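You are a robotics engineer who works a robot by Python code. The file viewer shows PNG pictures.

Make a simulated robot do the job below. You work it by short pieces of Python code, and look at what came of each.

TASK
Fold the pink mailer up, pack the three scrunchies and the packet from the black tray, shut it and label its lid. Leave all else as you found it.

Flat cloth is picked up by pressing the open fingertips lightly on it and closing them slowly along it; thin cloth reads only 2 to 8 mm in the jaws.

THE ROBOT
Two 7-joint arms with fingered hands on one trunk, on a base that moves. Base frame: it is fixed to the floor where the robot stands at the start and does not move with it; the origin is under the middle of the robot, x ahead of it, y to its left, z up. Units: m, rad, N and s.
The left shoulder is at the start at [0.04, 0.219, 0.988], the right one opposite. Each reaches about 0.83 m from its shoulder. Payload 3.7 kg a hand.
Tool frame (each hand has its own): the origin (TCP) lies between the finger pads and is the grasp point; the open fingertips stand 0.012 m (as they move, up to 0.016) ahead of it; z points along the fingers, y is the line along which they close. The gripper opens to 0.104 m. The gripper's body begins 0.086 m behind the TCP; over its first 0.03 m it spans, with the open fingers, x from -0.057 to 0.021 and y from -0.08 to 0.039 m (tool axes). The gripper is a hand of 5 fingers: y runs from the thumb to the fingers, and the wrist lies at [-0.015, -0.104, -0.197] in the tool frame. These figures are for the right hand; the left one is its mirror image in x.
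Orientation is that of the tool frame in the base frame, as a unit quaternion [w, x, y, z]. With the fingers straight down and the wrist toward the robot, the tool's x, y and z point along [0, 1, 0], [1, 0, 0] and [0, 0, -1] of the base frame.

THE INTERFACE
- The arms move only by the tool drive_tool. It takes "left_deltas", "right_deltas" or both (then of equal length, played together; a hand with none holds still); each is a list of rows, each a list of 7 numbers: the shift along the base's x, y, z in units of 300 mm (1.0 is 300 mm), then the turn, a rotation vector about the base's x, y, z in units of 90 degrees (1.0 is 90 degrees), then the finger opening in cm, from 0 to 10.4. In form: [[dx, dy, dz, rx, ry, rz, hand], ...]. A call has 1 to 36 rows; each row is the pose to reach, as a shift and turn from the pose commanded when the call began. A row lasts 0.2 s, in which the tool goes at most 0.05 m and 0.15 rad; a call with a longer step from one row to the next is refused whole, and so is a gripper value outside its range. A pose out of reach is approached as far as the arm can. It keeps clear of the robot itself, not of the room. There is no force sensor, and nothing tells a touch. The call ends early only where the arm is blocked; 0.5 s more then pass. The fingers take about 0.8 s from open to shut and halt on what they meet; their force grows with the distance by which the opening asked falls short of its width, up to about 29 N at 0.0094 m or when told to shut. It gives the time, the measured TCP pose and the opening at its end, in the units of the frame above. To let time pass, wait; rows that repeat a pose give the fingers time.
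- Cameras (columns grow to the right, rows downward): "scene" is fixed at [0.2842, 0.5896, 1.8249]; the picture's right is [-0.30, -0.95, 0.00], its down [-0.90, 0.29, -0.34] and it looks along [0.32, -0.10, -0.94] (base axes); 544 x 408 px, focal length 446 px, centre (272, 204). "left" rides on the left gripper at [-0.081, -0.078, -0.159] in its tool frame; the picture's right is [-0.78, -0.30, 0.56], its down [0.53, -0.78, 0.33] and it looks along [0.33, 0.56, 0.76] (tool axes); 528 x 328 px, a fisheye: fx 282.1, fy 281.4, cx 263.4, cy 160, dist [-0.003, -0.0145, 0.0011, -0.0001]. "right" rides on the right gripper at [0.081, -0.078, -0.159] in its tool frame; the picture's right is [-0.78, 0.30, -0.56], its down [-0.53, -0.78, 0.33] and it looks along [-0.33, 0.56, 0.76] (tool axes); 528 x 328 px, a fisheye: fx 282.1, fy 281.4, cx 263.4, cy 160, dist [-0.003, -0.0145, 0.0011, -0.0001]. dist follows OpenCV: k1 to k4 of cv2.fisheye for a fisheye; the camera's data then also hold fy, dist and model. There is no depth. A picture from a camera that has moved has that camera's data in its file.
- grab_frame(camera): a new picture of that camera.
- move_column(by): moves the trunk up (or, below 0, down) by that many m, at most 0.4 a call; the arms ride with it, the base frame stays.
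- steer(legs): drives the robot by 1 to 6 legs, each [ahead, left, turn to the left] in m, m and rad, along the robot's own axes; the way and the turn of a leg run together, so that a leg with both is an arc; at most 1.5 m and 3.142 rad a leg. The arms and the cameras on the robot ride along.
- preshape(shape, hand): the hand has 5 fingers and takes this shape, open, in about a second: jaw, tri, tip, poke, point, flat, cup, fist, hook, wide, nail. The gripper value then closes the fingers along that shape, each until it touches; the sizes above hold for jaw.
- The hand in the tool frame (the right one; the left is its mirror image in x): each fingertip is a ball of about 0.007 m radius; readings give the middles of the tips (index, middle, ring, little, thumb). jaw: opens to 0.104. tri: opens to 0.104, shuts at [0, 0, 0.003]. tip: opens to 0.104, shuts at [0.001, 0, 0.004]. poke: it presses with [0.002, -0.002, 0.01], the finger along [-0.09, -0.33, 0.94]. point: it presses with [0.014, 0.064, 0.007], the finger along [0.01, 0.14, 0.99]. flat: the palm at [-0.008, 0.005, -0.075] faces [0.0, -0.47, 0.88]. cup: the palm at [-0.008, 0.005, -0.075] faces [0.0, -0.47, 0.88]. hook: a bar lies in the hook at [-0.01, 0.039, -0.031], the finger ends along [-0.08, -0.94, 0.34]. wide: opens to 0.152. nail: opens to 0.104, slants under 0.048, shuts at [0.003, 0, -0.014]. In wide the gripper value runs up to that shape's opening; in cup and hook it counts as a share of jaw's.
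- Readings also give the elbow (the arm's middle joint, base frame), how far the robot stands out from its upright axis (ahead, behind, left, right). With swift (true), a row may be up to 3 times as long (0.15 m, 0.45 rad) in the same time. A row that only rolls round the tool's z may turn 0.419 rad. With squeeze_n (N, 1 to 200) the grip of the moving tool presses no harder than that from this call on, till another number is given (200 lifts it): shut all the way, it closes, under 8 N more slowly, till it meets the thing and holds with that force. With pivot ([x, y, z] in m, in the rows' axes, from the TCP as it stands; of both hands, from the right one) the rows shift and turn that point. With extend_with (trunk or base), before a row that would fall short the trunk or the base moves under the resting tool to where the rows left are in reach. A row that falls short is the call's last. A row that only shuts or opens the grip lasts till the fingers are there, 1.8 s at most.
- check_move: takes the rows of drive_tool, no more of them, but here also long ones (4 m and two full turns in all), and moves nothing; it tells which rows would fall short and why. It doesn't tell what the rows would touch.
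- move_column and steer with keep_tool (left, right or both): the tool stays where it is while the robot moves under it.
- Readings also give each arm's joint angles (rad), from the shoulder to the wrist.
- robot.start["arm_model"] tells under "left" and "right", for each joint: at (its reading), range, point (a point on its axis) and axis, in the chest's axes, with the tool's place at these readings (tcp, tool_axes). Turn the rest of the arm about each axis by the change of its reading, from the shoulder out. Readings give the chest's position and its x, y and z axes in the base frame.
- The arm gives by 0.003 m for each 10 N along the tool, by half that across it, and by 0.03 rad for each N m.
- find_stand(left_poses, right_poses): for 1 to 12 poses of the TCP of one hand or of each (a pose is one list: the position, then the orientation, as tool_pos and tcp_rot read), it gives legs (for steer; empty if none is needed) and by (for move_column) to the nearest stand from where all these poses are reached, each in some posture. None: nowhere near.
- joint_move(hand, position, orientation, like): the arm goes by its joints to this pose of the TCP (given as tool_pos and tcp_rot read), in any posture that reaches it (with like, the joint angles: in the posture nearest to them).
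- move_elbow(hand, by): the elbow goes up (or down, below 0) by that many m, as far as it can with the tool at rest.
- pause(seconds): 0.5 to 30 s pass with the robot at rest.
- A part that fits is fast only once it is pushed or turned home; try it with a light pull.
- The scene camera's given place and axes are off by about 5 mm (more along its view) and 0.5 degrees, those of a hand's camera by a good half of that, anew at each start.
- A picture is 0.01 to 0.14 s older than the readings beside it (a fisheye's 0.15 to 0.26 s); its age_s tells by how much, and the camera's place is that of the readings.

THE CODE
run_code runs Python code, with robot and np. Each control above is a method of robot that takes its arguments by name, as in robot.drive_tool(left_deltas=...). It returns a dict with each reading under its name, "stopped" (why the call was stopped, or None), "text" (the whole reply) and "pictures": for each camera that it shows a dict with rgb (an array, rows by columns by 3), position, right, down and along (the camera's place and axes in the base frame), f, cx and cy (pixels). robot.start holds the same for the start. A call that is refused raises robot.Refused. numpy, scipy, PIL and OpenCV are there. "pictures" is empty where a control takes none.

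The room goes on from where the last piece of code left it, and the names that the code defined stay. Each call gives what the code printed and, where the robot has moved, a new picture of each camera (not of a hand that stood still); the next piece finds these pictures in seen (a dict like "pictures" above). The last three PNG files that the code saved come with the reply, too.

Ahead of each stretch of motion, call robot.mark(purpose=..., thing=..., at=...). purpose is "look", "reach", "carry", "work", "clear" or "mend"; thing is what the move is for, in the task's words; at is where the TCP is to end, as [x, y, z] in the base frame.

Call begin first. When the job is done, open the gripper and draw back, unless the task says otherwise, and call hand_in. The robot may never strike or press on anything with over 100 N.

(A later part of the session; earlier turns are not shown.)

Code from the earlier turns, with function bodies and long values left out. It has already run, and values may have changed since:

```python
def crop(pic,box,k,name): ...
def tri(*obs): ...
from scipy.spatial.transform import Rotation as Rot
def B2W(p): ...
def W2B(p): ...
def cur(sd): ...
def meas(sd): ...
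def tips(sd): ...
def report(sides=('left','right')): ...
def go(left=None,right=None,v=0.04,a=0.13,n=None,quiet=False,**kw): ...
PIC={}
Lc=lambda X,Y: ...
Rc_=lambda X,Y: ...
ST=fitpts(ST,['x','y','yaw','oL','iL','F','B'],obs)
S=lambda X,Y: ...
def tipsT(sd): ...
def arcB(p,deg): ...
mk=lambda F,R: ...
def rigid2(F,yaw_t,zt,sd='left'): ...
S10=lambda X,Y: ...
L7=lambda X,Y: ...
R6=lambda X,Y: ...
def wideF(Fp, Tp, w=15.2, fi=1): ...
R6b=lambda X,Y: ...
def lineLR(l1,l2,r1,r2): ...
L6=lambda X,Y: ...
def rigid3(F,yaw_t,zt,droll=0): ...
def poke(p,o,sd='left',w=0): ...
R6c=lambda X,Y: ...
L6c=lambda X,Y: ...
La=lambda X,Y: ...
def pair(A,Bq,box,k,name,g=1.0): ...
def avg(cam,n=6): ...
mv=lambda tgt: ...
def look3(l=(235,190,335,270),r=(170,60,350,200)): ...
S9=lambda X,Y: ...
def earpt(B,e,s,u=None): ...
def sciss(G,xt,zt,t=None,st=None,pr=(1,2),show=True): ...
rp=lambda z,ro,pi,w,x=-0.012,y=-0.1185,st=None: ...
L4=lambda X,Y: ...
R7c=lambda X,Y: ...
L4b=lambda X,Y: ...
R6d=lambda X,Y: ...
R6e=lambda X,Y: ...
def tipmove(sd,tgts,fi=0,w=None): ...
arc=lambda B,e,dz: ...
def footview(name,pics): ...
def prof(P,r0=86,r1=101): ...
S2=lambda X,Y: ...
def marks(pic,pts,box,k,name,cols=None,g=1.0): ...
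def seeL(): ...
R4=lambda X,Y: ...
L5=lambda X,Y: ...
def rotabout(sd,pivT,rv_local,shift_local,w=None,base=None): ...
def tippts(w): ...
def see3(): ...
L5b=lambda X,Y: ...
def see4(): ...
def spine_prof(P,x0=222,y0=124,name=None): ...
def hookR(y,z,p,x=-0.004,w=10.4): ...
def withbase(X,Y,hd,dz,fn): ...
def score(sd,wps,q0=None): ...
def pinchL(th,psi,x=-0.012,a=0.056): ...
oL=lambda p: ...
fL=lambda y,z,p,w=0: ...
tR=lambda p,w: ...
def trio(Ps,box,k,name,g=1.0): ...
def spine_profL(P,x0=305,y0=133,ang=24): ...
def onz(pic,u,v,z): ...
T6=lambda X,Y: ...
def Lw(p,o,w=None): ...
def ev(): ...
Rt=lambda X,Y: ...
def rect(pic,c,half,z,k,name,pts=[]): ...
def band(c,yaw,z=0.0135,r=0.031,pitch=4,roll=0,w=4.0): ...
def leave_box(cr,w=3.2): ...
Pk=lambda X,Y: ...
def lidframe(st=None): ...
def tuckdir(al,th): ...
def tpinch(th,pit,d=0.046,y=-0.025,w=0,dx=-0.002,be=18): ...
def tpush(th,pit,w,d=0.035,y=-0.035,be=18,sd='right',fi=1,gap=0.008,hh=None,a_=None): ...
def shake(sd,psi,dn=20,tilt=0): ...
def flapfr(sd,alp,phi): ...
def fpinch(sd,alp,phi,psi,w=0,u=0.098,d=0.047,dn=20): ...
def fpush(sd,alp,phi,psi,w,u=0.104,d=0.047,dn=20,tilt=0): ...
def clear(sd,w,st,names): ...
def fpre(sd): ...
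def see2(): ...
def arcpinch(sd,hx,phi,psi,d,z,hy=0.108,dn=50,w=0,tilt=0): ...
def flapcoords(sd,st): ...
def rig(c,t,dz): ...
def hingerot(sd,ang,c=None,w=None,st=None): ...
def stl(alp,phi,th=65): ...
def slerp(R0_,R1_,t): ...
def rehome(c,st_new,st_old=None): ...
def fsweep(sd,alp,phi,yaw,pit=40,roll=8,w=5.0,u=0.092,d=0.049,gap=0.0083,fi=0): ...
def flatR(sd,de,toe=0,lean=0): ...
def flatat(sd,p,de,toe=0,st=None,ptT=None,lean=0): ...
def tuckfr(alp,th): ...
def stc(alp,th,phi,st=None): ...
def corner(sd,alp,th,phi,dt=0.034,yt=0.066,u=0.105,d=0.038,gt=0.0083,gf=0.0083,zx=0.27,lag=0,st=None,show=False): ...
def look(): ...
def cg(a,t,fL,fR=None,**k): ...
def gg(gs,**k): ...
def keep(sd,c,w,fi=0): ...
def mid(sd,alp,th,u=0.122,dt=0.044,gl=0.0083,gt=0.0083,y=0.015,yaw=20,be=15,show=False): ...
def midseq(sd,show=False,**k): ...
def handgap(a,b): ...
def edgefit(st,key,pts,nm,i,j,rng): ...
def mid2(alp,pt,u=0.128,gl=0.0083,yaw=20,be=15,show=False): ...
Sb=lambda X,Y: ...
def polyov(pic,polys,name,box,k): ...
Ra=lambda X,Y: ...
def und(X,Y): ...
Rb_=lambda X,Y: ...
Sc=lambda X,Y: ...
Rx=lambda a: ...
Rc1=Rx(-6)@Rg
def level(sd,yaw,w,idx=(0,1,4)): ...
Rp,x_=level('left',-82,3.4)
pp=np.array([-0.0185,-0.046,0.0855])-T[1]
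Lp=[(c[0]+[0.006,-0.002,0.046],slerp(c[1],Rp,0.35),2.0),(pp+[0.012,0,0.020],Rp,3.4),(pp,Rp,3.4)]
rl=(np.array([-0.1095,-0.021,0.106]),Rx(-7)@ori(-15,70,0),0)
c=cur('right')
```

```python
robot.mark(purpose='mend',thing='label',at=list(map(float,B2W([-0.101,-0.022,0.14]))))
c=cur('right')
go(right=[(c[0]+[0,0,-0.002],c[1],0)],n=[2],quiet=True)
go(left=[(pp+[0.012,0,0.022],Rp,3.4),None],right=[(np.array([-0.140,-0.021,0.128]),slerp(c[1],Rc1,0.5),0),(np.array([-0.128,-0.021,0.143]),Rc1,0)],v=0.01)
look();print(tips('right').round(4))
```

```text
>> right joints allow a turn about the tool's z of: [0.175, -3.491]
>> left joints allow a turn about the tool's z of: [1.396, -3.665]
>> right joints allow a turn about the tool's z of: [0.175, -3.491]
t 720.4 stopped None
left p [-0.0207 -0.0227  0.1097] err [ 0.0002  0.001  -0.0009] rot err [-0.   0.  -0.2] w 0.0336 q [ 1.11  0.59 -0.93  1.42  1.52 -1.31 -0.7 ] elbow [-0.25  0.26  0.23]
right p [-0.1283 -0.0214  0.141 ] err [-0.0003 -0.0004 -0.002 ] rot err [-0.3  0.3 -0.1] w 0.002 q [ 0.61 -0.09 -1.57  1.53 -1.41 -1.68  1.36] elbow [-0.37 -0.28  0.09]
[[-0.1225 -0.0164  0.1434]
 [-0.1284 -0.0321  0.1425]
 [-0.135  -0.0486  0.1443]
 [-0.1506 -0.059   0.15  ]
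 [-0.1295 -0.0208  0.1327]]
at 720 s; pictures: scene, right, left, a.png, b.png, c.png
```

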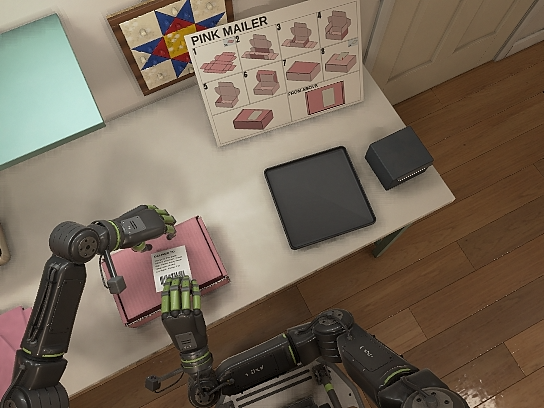

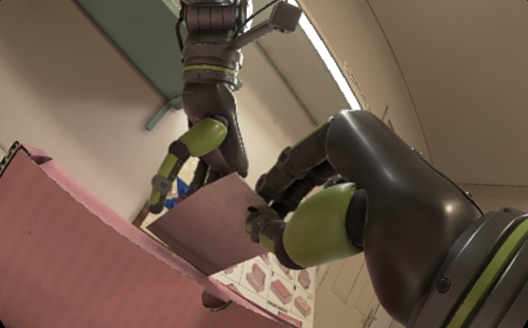

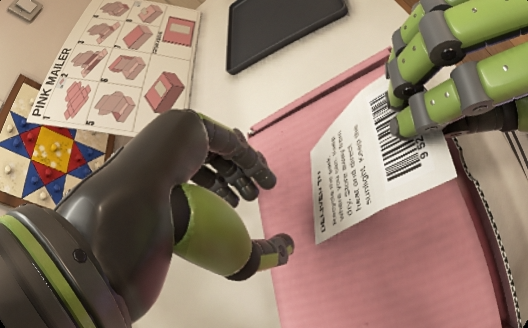

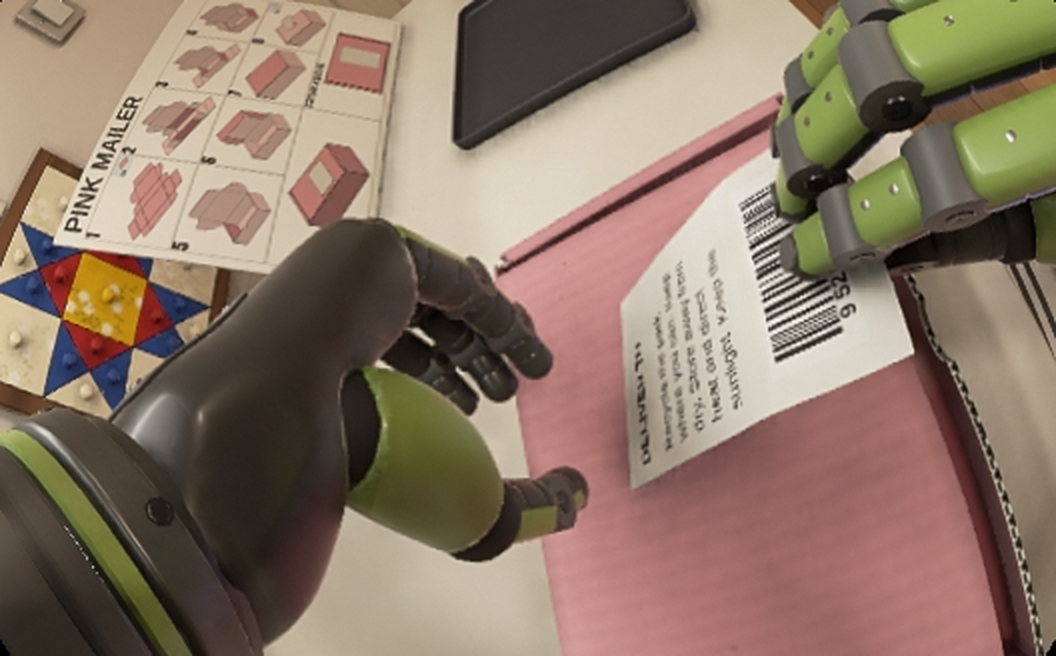

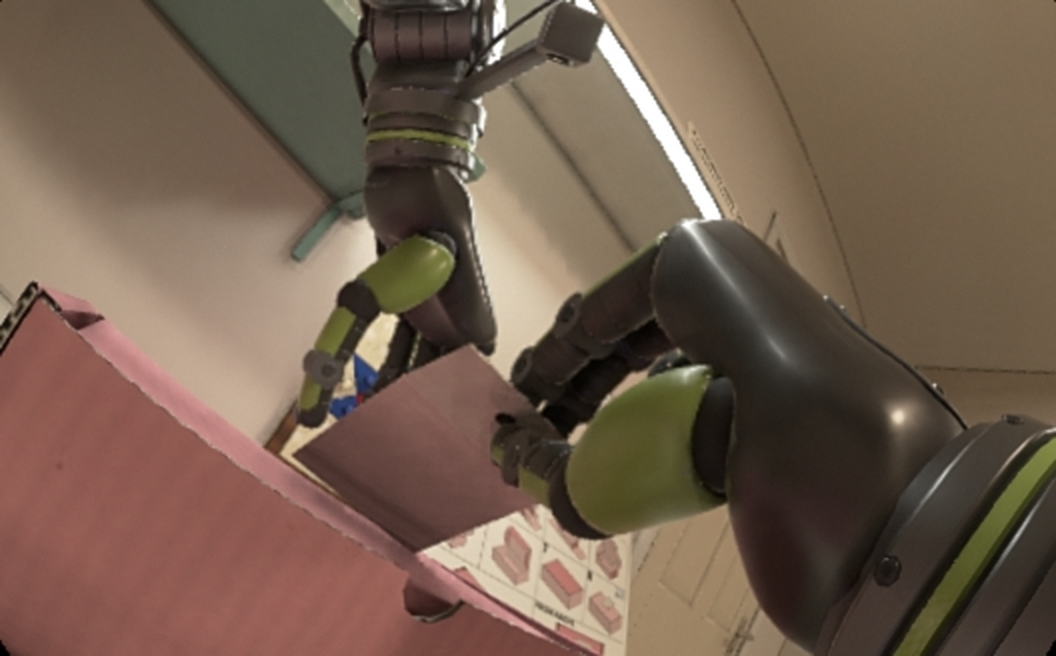

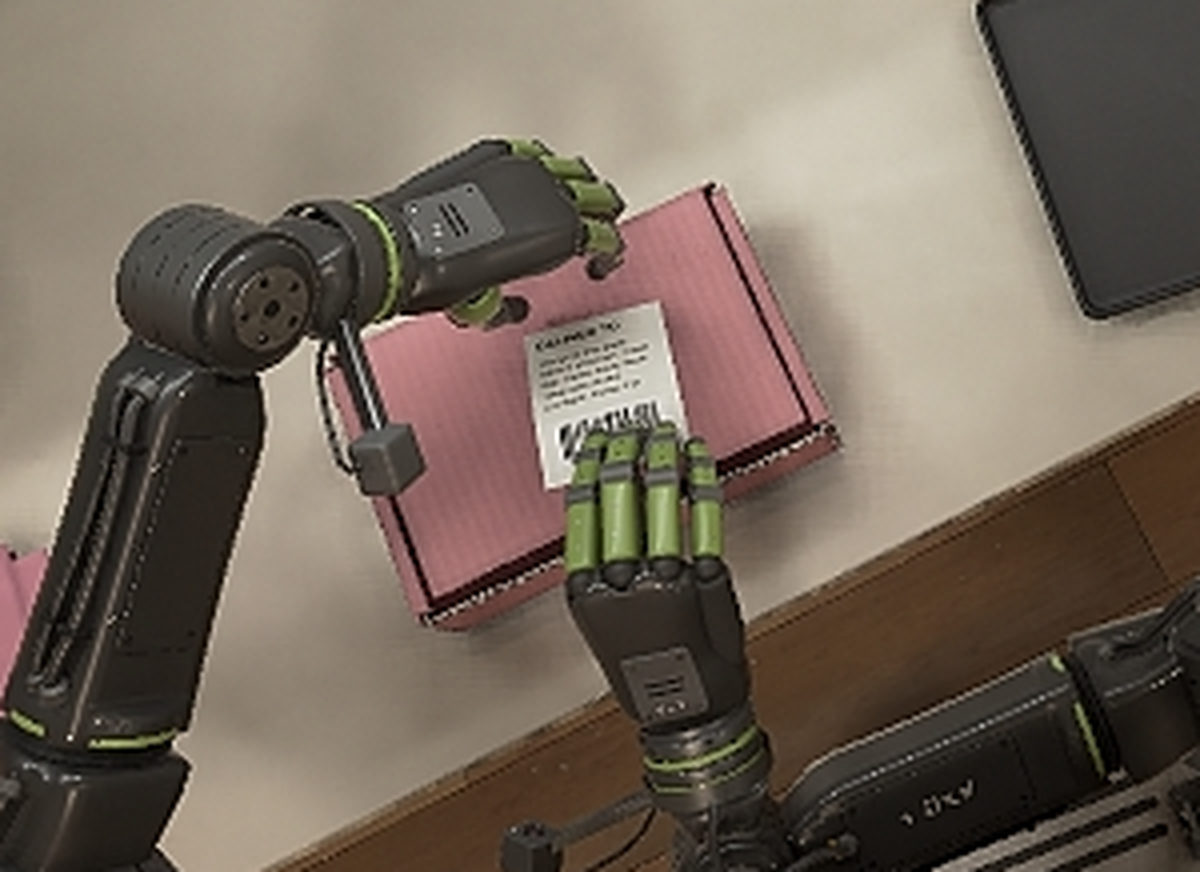

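```python
LP={}
for nm,ob in (('FL',[S(525,338),Lc(631,489),Rc_(292,455)]),('FR',[S(659,301),Lc(621,302),Rc_(416,553)]),('NL',[S(545,489),Lc(914,353),Rc_(470,343)]),('hR',[S(702,189),Lc(502,274)]),('lidFR',[S(809,419)])):
    if len(ob)==1: print(nm,onz(*ob[0],0.075).round(4));continue
    p,e=tri(*ob);LP[nm]=W2B(p);print(nm,W2B(p).round(4),e)
print('lidFL',onz(*S(434,604),0.075).round(4),'old',onz(*S(435,603),0.075).round(4),onz(*S(806,414),0.075).round(4))
d1=LP['FL']-LP['NL'];d2=LP['FL']-LP['FR'];print(np.degrees(np.arctan2(d1[1],d1[0])),np.degrees(np.arctan2(-d2[0],d2[1])),np.degrees(np.arctan2(d2[2],d2[1])))
print(meas('right')[0],(LP['FL']+LP['FR'])/2-meas('right')[0])
```

```text
FL [-0.038   0.006   0.0916] [0.0036, 0.0035, 0.0002]
FR [-0.051  -0.0679  0.0851] [0.0042, 0.0037, 0.0008]
NL [-0.1335  0.0173  0.1499] [0.0019, 0.0013, 0.0012]
hR [ 0.0028 -0.116   0.0801] [0.0026, 0.0026]
lidFR [-0.1437 -0.1147  0.075 ]
lidFL [-0.1436  0.1079  0.075 ] old [-0.1434  0.1072  0.075 ] [-0.1404 -0.1144  0.075 ]
-6.751430285466812 -9.933925750588145 5.025627183532333
[-0.1283 -0.0214  0.141 ] [ 0.0838 -0.0096 -0.0526]
at 720 s; pictures: none, as the robot has not moved
```

```python
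ST.update(x=-0.0744,y=-0.0038,yaw=-1.0)
Rz=lambda a:Rot.from_euler('z',a,degrees=True).as_matrix()
Ry=lambda a:Rot.from_euler('y',a,degrees=True).as_matrix()
Rc2=Rx(-3)@Rz(7.3)@Rc1
go(left=[(pp+[0.024,0,0.026],Rp,3.4)],right=[(np.array([-0.099,-0.0223,0.1405]),Rc2,0)],v=0.008)
robot.pause(seconds=0.5) if False else None
look()
```

```text
>> left joints allow a turn about the tool's z of: [1.222, -3.665]
>> right joints allow a turn about the tool's z of: [0.524, -3.665]
t 721.6 stopped None
left p [-0.0095 -0.0233  0.1141] err [-0.0007  0.0004 -0.0005] rot err [-0.   0.  -0.2] w 0.0336 q [ 1.13  0.56 -0.93  1.36  1.53 -1.32 -0.73] elbow [-0.24  0.26  0.24]
right p [-0.0985 -0.023   0.1402] err [ 0.0005 -0.0007 -0.0003] rot err [0.2 0.2 0.2] w 0.002 q [ 0.67  0.   -1.57  1.57 -1.34 -1.53  1.43] elbow [-0.36 -0.31  0.1 ]
at 722 s; pictures: scene, right, left, a.png, b.png, c.png
```

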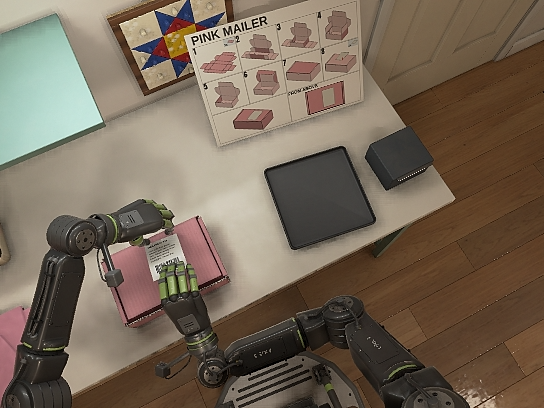

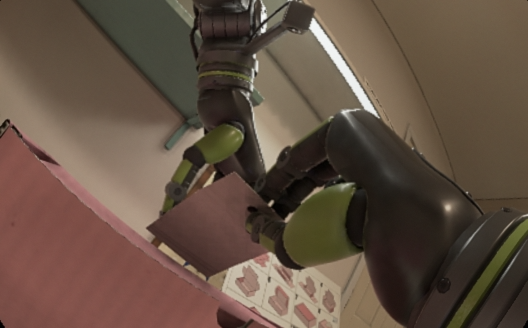

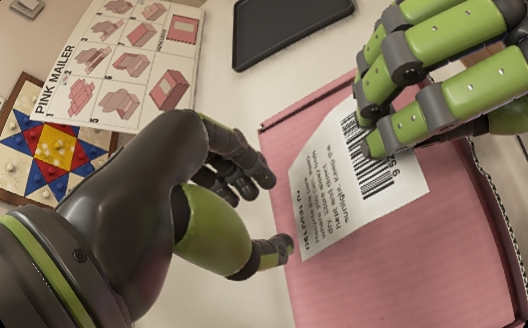

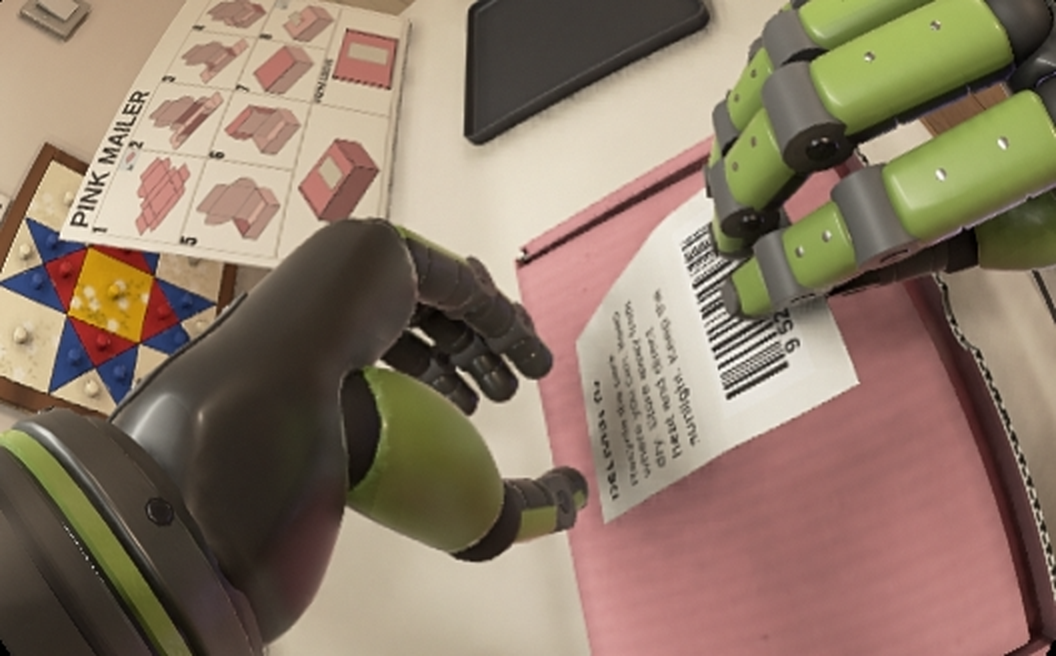

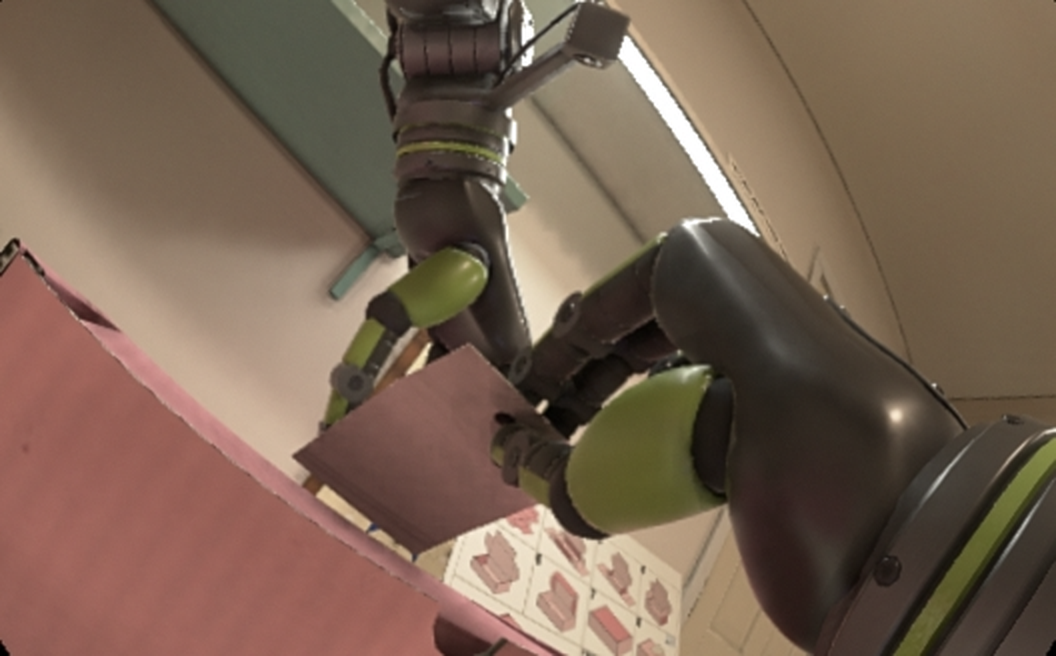

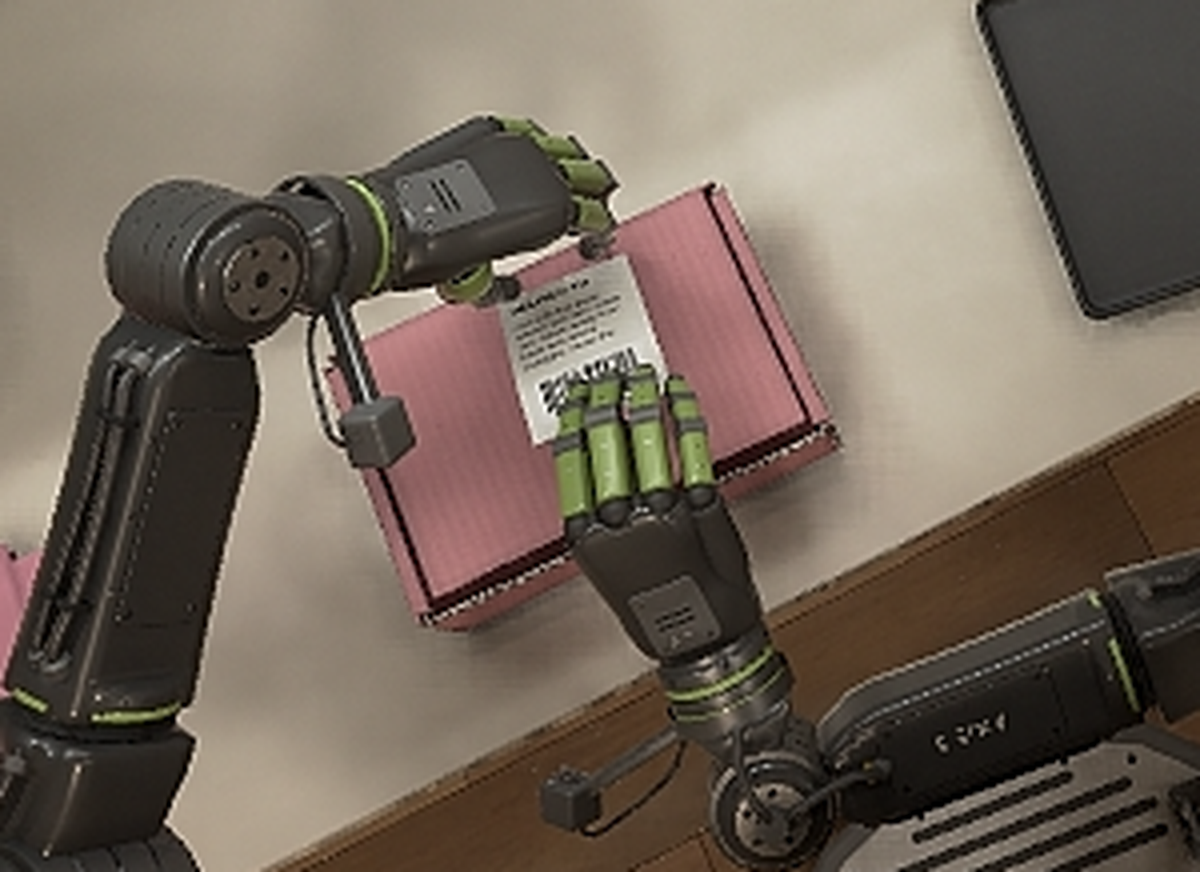

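```python
for nm,ob in (('FL',[S(496,309),Lc(604,523),Rc_(292,455)]),('FR',[S(626,255),Lc(576,342),Rc_(416,553)]),('NL',[S(534,446),Lc(860,383),Rc_(468,343)])):
    p,e=tri(*ob);LP[nm]=W2B(p);print(nm,W2B(p).round(4),e,W2B(tri(ob[0],ob[2])[0]).round(4))
d1=LP['FL']-LP['NL'];d2=LP['FL']-LP['FR'];print(np.degrees(np.arctan2(d1[1],d1[0])),np.degrees(np.arctan2(-d2[0],d2[1])),np.degrees(np.arctan2(d2[2],d2[1])))
# lid height under the left camera
for nm,ob in (('hR',[S(702,189),Lc(517,267)]),('lidFL',[S(434,604),Lc(1029,641)])): print(nm,W2B(tri(*ob)[0]).round(4),tri(*ob)[1])
```

```text
FL [-0.0124  0.0131  0.0883] [0.0036, 0.0021, 0.0017] [-0.0112  0.0139  0.0882]
FR [-0.0162 -0.0629  0.0851] [0.0034, 0.0021, 0.0015] [-0.0145 -0.0629  0.0851]
NL [-0.1095  0.0147  0.1453] [0.0023, 0.0012, 0.0016] [-0.1085  0.0148  0.1452]
-0.93378912857875 -2.8879907222566077 2.4144075928441633
hR [ 0.0033 -0.1155  0.0838] [0.0007, 0.0007]
lidFL [-0.143   0.1068  0.0703] [0.0021, 0.0021]
at 722 s; pictures: none, as the robot has not moved
```

```python
rl=(np.array([-0.110,-0.0218,0.1075]),Ry(8)@Rz(0.7)@Rc2,0);print(clear('right',rl,ST,['lid','F']))
robot.mark(purpose='work',thing='label (press it onto the lid)',at=list(map(float,B2W(pp))))
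pp2=pp+[-0.001,-0.001,0]
go(left=[None,(pp+[0.012,0,0.021],Rp,3.4),(pp2+[0.002,0,0.012],Rp,3.4),(pp2+[0,0,-0.0045],Rp,3.4)],right=[(np.array([-0.0985,-0.022,0.133]),Rz(0.7)@Rc2,0),(np.array([-0.105,-0.022,0.118]),Ry(4)@Rz(0.7)@Rc2,0),rl,None],v=[0.008,0.008,0.008,0.0055])
look();print(tips('left').round(4))
```

```text
{'lid': (0.008, 30), 'F': (0.008, 30)}
>> left joints allow a turn about the tool's z of: [2.269, -3.491]
>> right joints allow a turn about the tool's z of: [0.524, -3.84]
t 723.8 stopped None
left p [-0.0326 -0.0241  0.09  ] err [0.0012 0.0005 0.0059] rot err [ 0.1 -0.3 -0.1] w 0.0351 q [ 1.05  0.61 -0.93  1.48  1.49 -1.27 -0.68] elbow [-0.26  0.27  0.22]
right p [-0.1093 -0.0234  0.1066] err [ 0.0007 -0.0016 -0.0009] rot err [-0.1  0.1  0.2] w 0.0017 q [ 0.63  0.01 -1.57  1.6  -1.24 -1.52  1.39] elbow [-0.37 -0.31  0.09]
[[-0.0343 -0.0487  0.0865]
 [-0.0185 -0.0464  0.0871]
 [-0.0012 -0.0456  0.0915]
 [ 0.0128 -0.0445  0.1048]
 [-0.0362  0.0007  0.0867]]
at 724 s; pictures: scene, right, left, a.png, b.png, c.png
```

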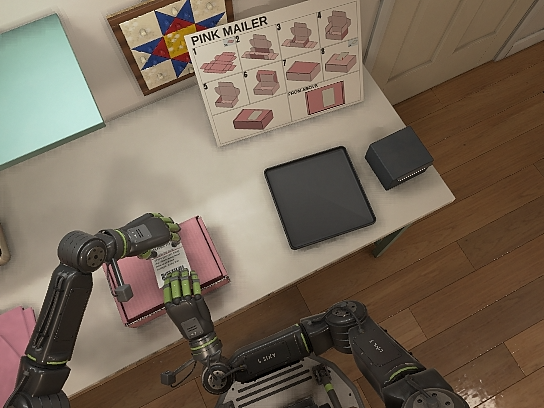

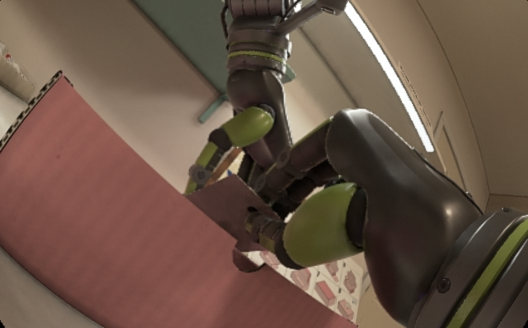

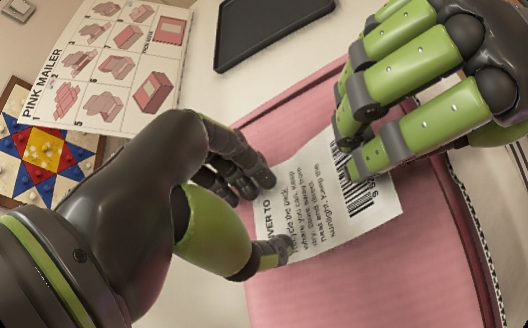

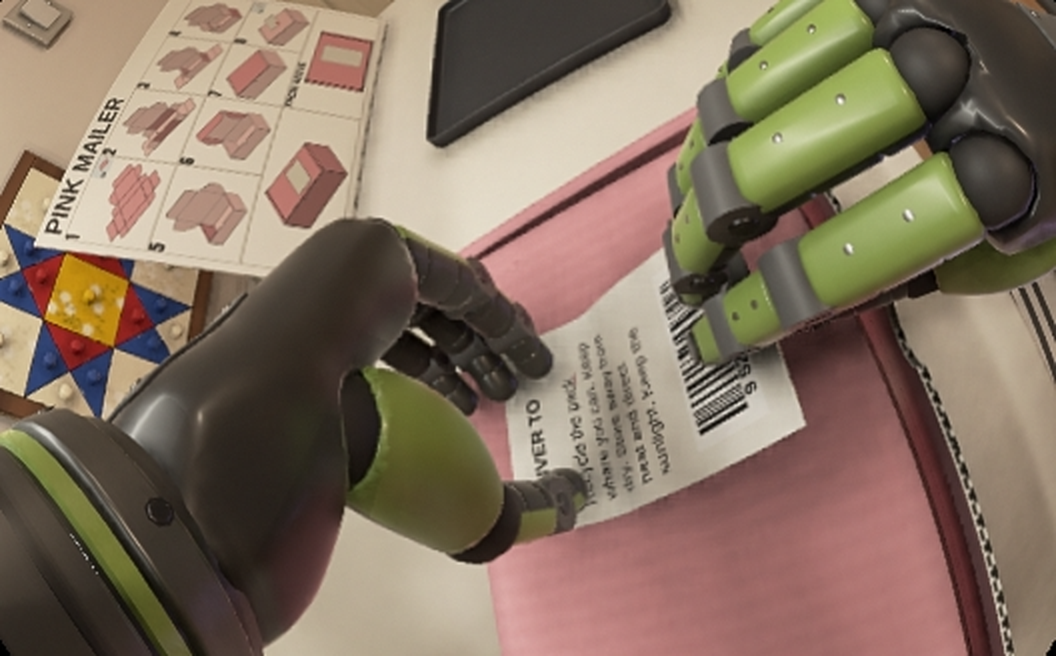

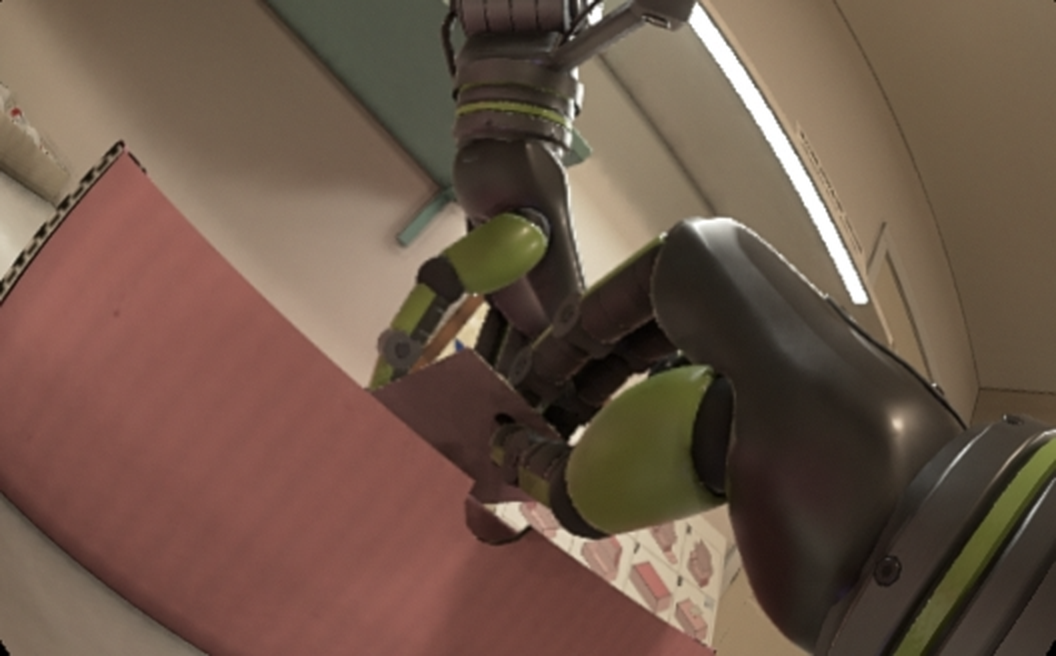

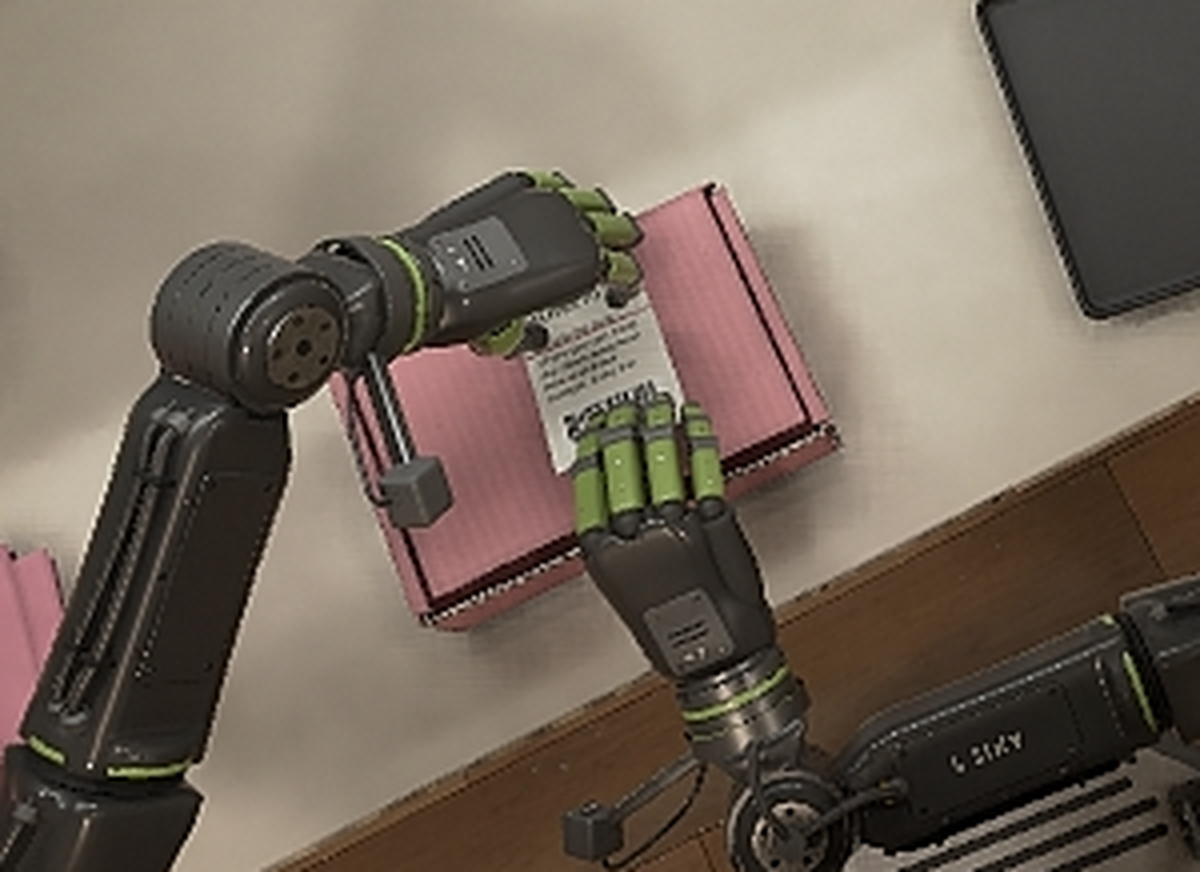

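```python
c=cur('right')
go(right=[(c[0]+[0.001,0,0.006],c[1],1.6),(c[0]+[-0.014,0.001,0.006],c[1],1.8)],n=[2,4],v=0.004)
look();print(tips('left').round(4));print(tips('right').round(4));report(('left',))
```

```text
>> right joints allow a turn about the tool's z of: [0.524, -3.665]
t 725.5 stopped None
right p [-0.1219 -0.0206  0.1124] err [ 0.0021  0.0002 -0.0011] rot err [-0.  -0.1  0.1] w 0.0221 q [ 0.62  0.02 -1.57  1.65 -1.26 -1.54  1.35] elbow [-0.37 -0.31  0.08]
[[-0.0356 -0.0487  0.0878]
 [-0.0198 -0.0463  0.0884]
 [-0.0025 -0.0455  0.0927]
 [ 0.0116 -0.0444  0.106 ]
 [-0.0395 -0.      0.0881]]
[[-0.1117 -0.0134  0.1241]
 [-0.1141 -0.0304  0.1267]
 [-0.1187 -0.0462  0.132 ]
 [-0.1325 -0.0573  0.1412]
 [-0.1266 -0.0225  0.0895]]
t 725.5 stopped None
left p [-0.034  -0.0241  0.0914] err [-0.0001  0.0006  0.0073] rot err [ 0.2 -0.1  0.1] w 0.0336 q [ 1.06  0.61 -0.93  1.48  1.49 -1.28 -0.67] elbow [-0.26  0.27  0.22]
at 725 s; pictures: scene, right, a.png, b.png, c.png
```

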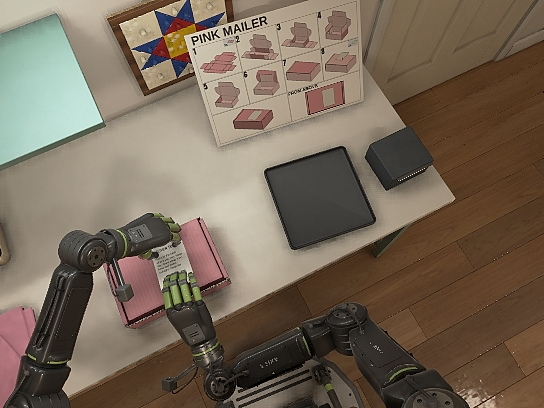

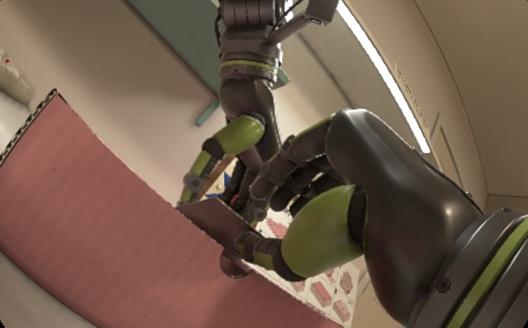

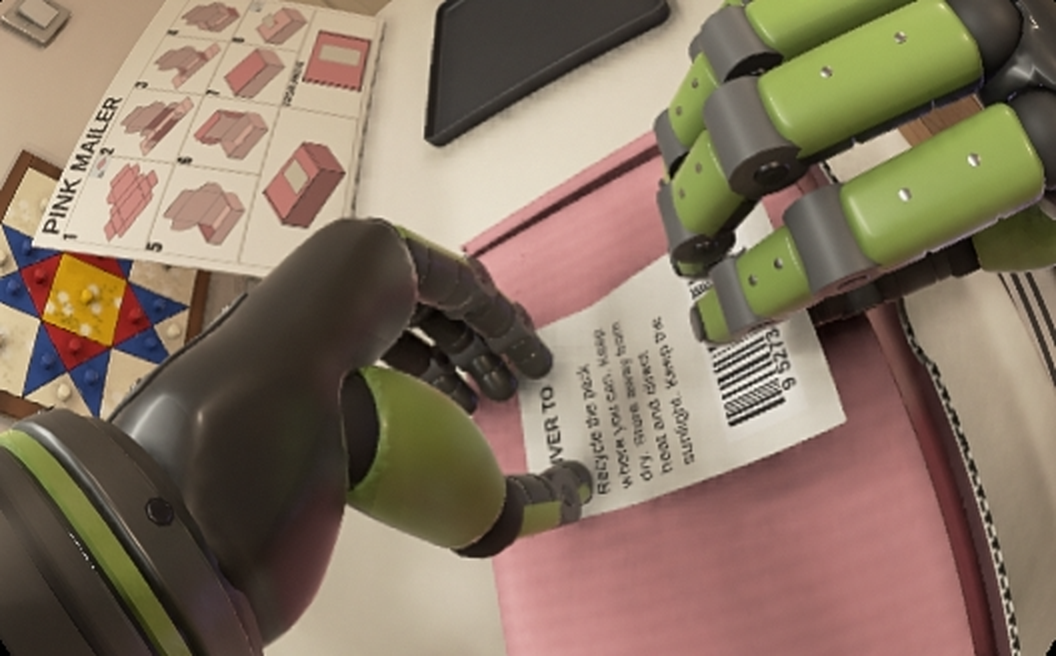

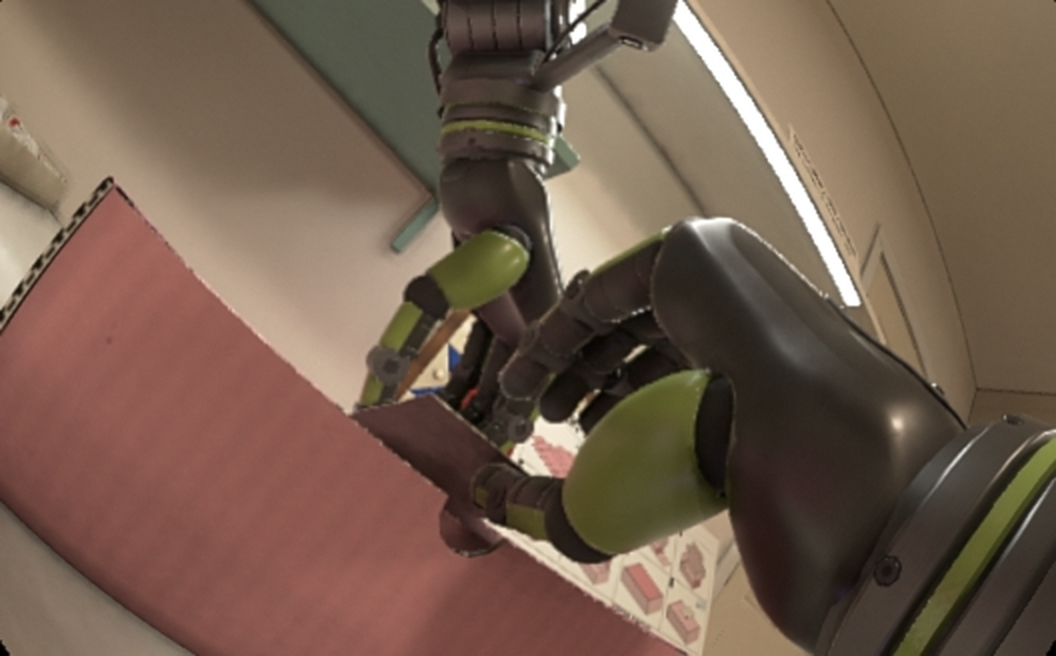

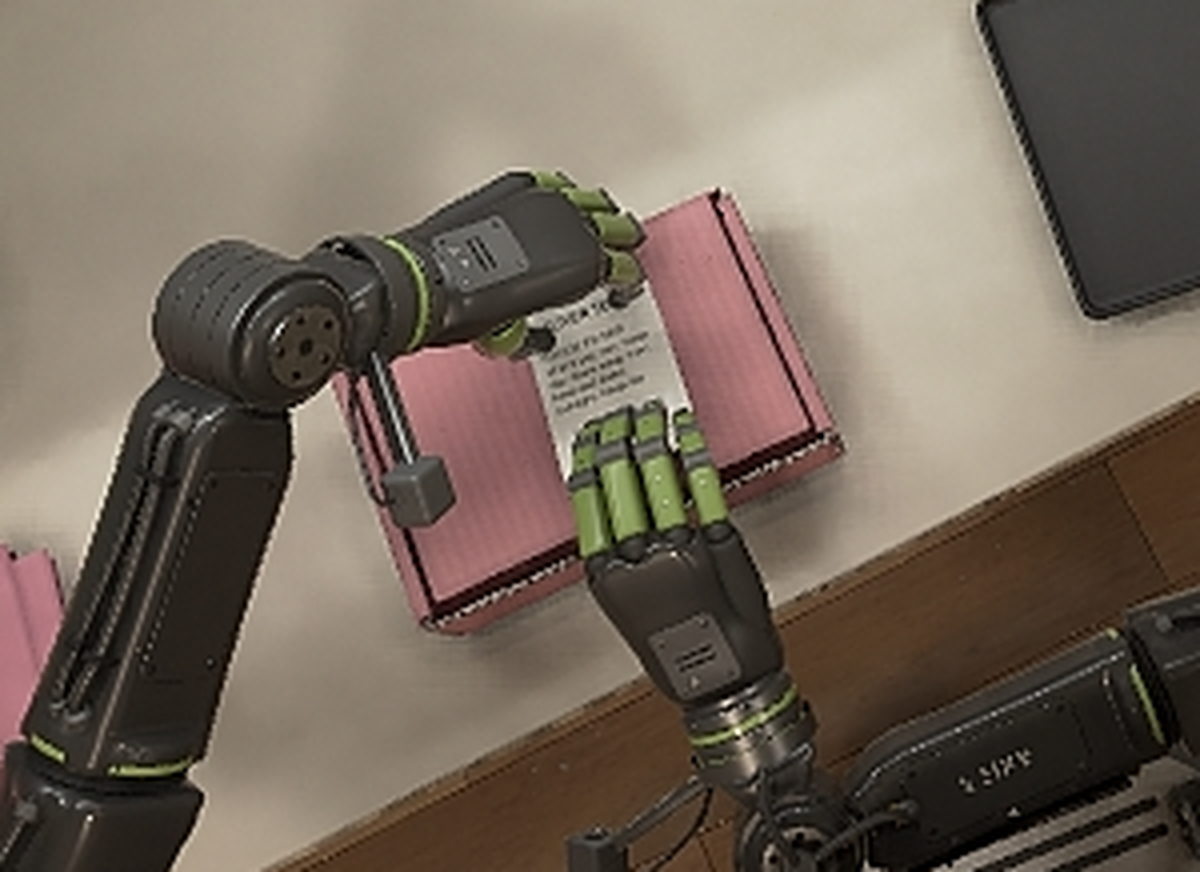

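```python
p,e=tri(Lc(846,423),Rc_(437,395));print('NL',W2B(p).round(4),e)
print('lid FL',onz(*S(438,608),0.075).round(4),'FR',onz(*S(815,428),0.075).round(4),'hR',onz(*S(708,196),0.078).round(4))
for nm,P in (('l1',(540,370)),('l2',(566,440)),('r1',(652,290)),('r2',(690,405))): print(nm,onz(*S(*P),0.08 if nm[1]=='1' else 0.088).round(4))
crop(PIC['right'],(160,170,310,300),8,'b.png');crop(PIC['left'],(240,60,500,290),4,'a.png');crop(PIC['scene'],(95,205,235,335),9,'c.png')
```

```text
NL [-0.1288  0.0136  0.099 ] [0.002, 0.002]
lid FL [-0.1466  0.1067  0.075 ] FR [-0.1498 -0.1156  0.075 ] hR [ 0.0007 -0.1167  0.078 ]
l1 [-0.0515  0.0084  0.08  ]
l2 [-0.0969  0.009   0.088 ]
r1 [-0.0372 -0.0658  0.08  ]
r2 [-0.1098 -0.0595  0.088 ]
at 725 s; pictures: b.png, a.png, c.png
```

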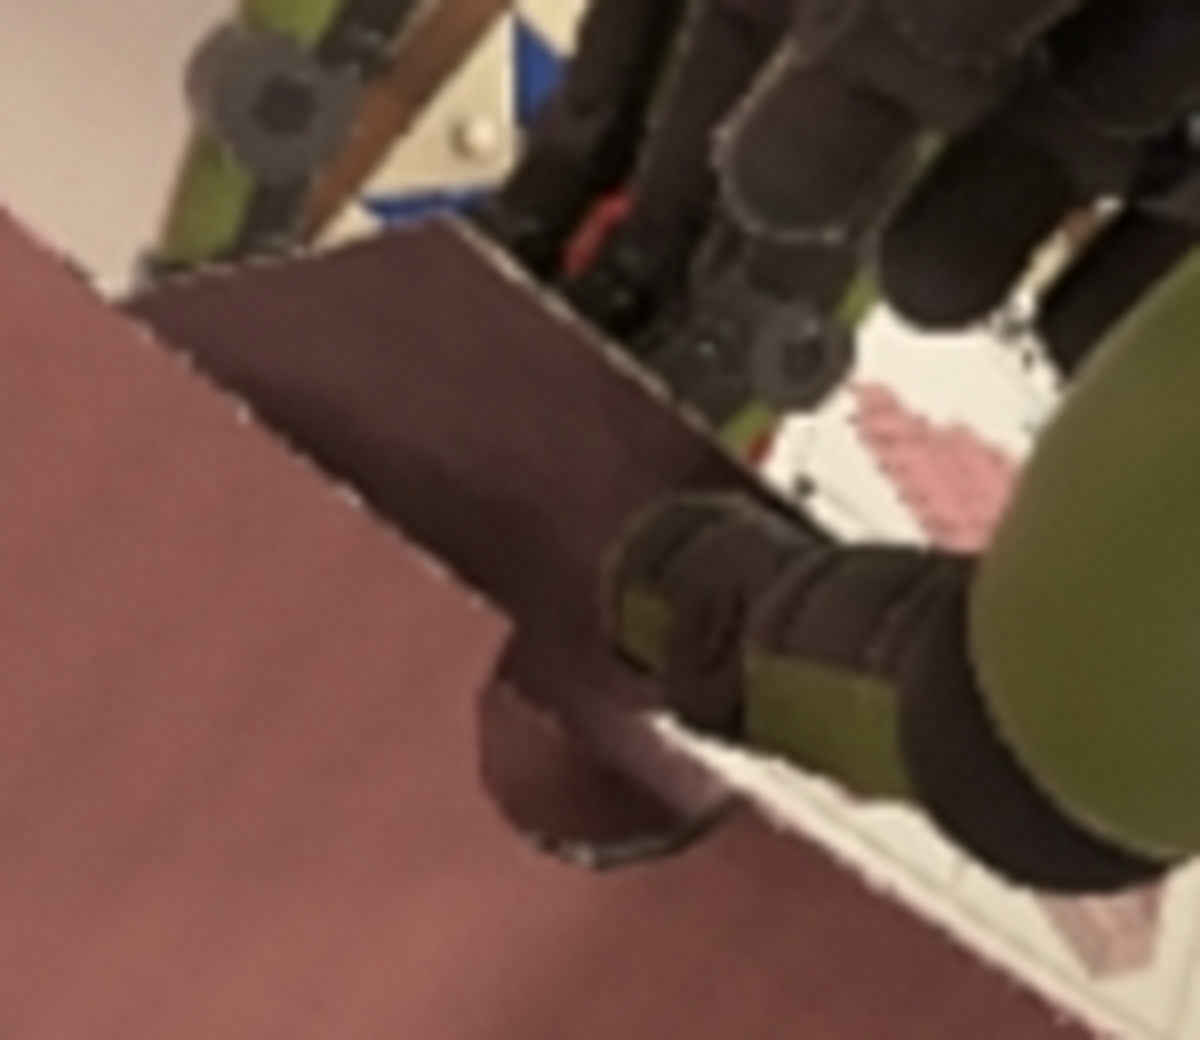

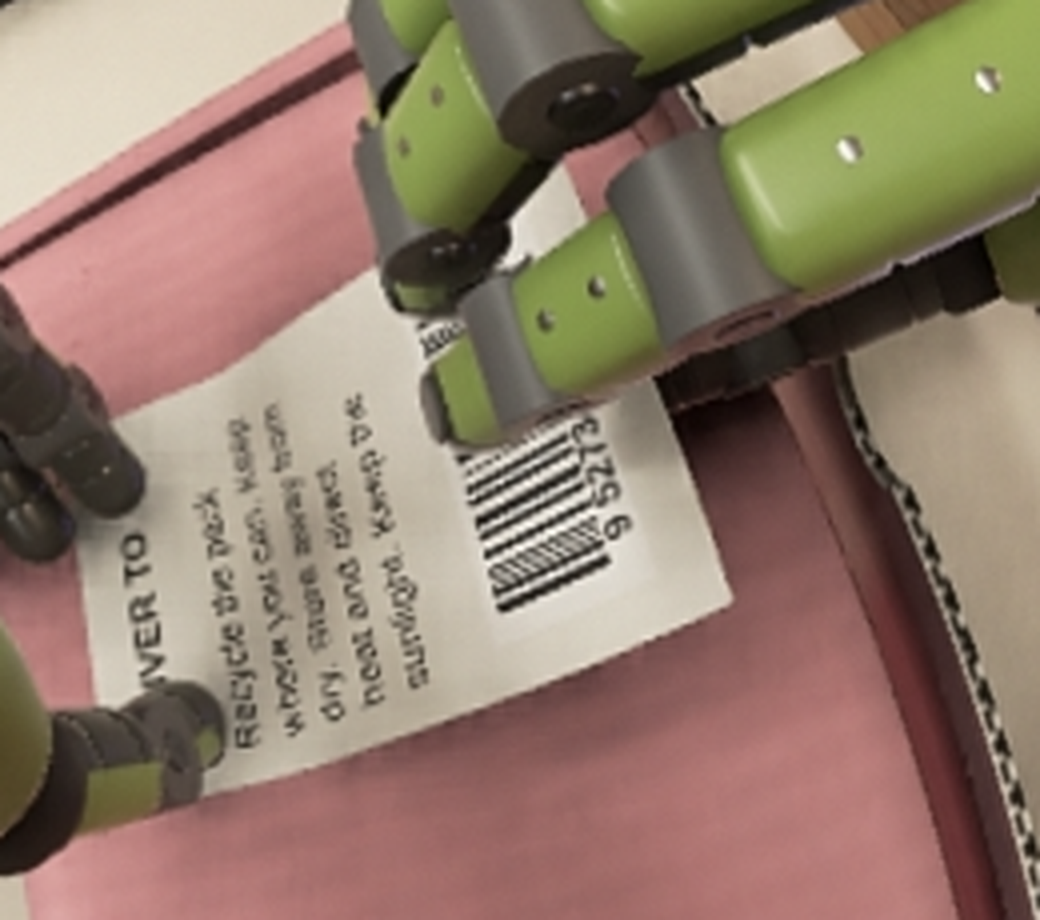

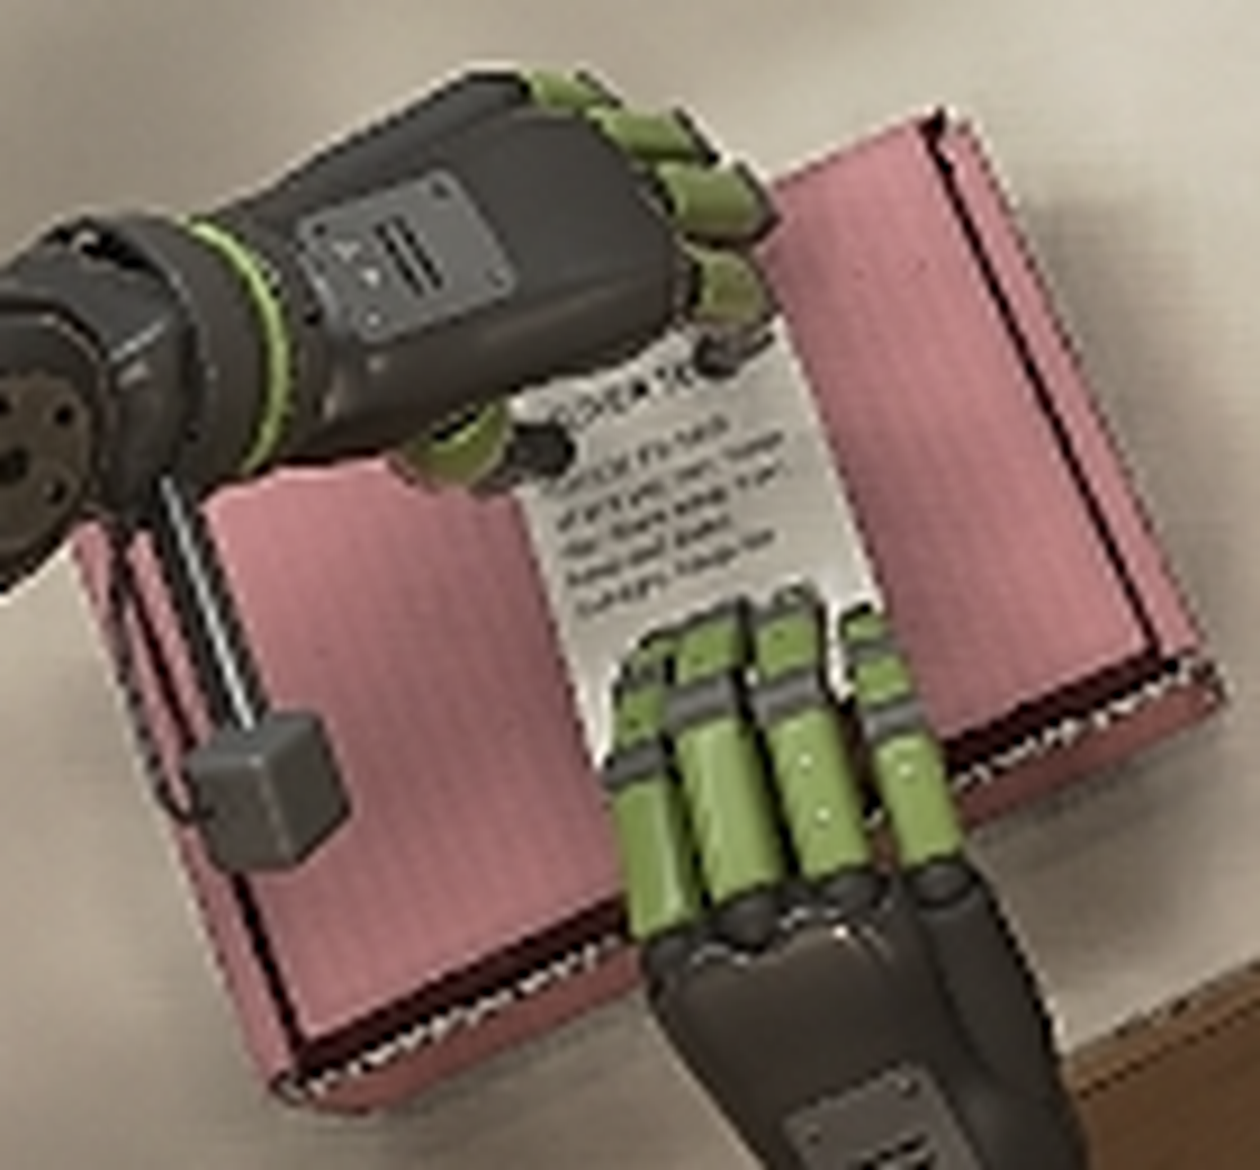

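```python
c=cur('right')
go(right=[(c[0]+[-0.022,0.001,0.003],c[1],1.8)],v=0.006)
look();print(tips('left').round(4));print(tips('right').round(4));report(('left',))
```

```text
>> right joints allow a turn about the tool's z of: [0.524, -3.665]
t 727.5 stopped None
right p [-0.1456 -0.0217  0.1157] err [ 0.0004 -0.0019 -0.0008] rot err [-0.1 -0.   0.1] w 0.017 q [ 0.6   0.02 -1.61  1.71 -1.28 -1.58  1.31] elbow [-0.38 -0.31  0.08]
[[-0.036  -0.0499  0.0878]
 [-0.0201 -0.0476  0.0885]
 [-0.0028 -0.0468  0.0928]
 [ 0.0112 -0.0456  0.1061]
 [-0.0372 -0.0018  0.0884]]
[[-0.1354 -0.0144  0.1274]
 [-0.1378 -0.0315  0.13  ]
 [-0.1424 -0.0473  0.1353]
 [-0.1562 -0.0583  0.1445]
 [-0.1485 -0.0243  0.0988]]
t 727.5 stopped None
left p [-0.0342 -0.0253  0.0913] err [-0.0004 -0.0006  0.0072] rot err [-0.  -0.2 -0.1] w 0.0342 q [ 1.06  0.61 -0.93  1.48  1.49 -1.27 -0.68] elbow [-0.26  0.27  0.22]
at 728 s; pictures: scene, right, a.png, b.png, c.png
```

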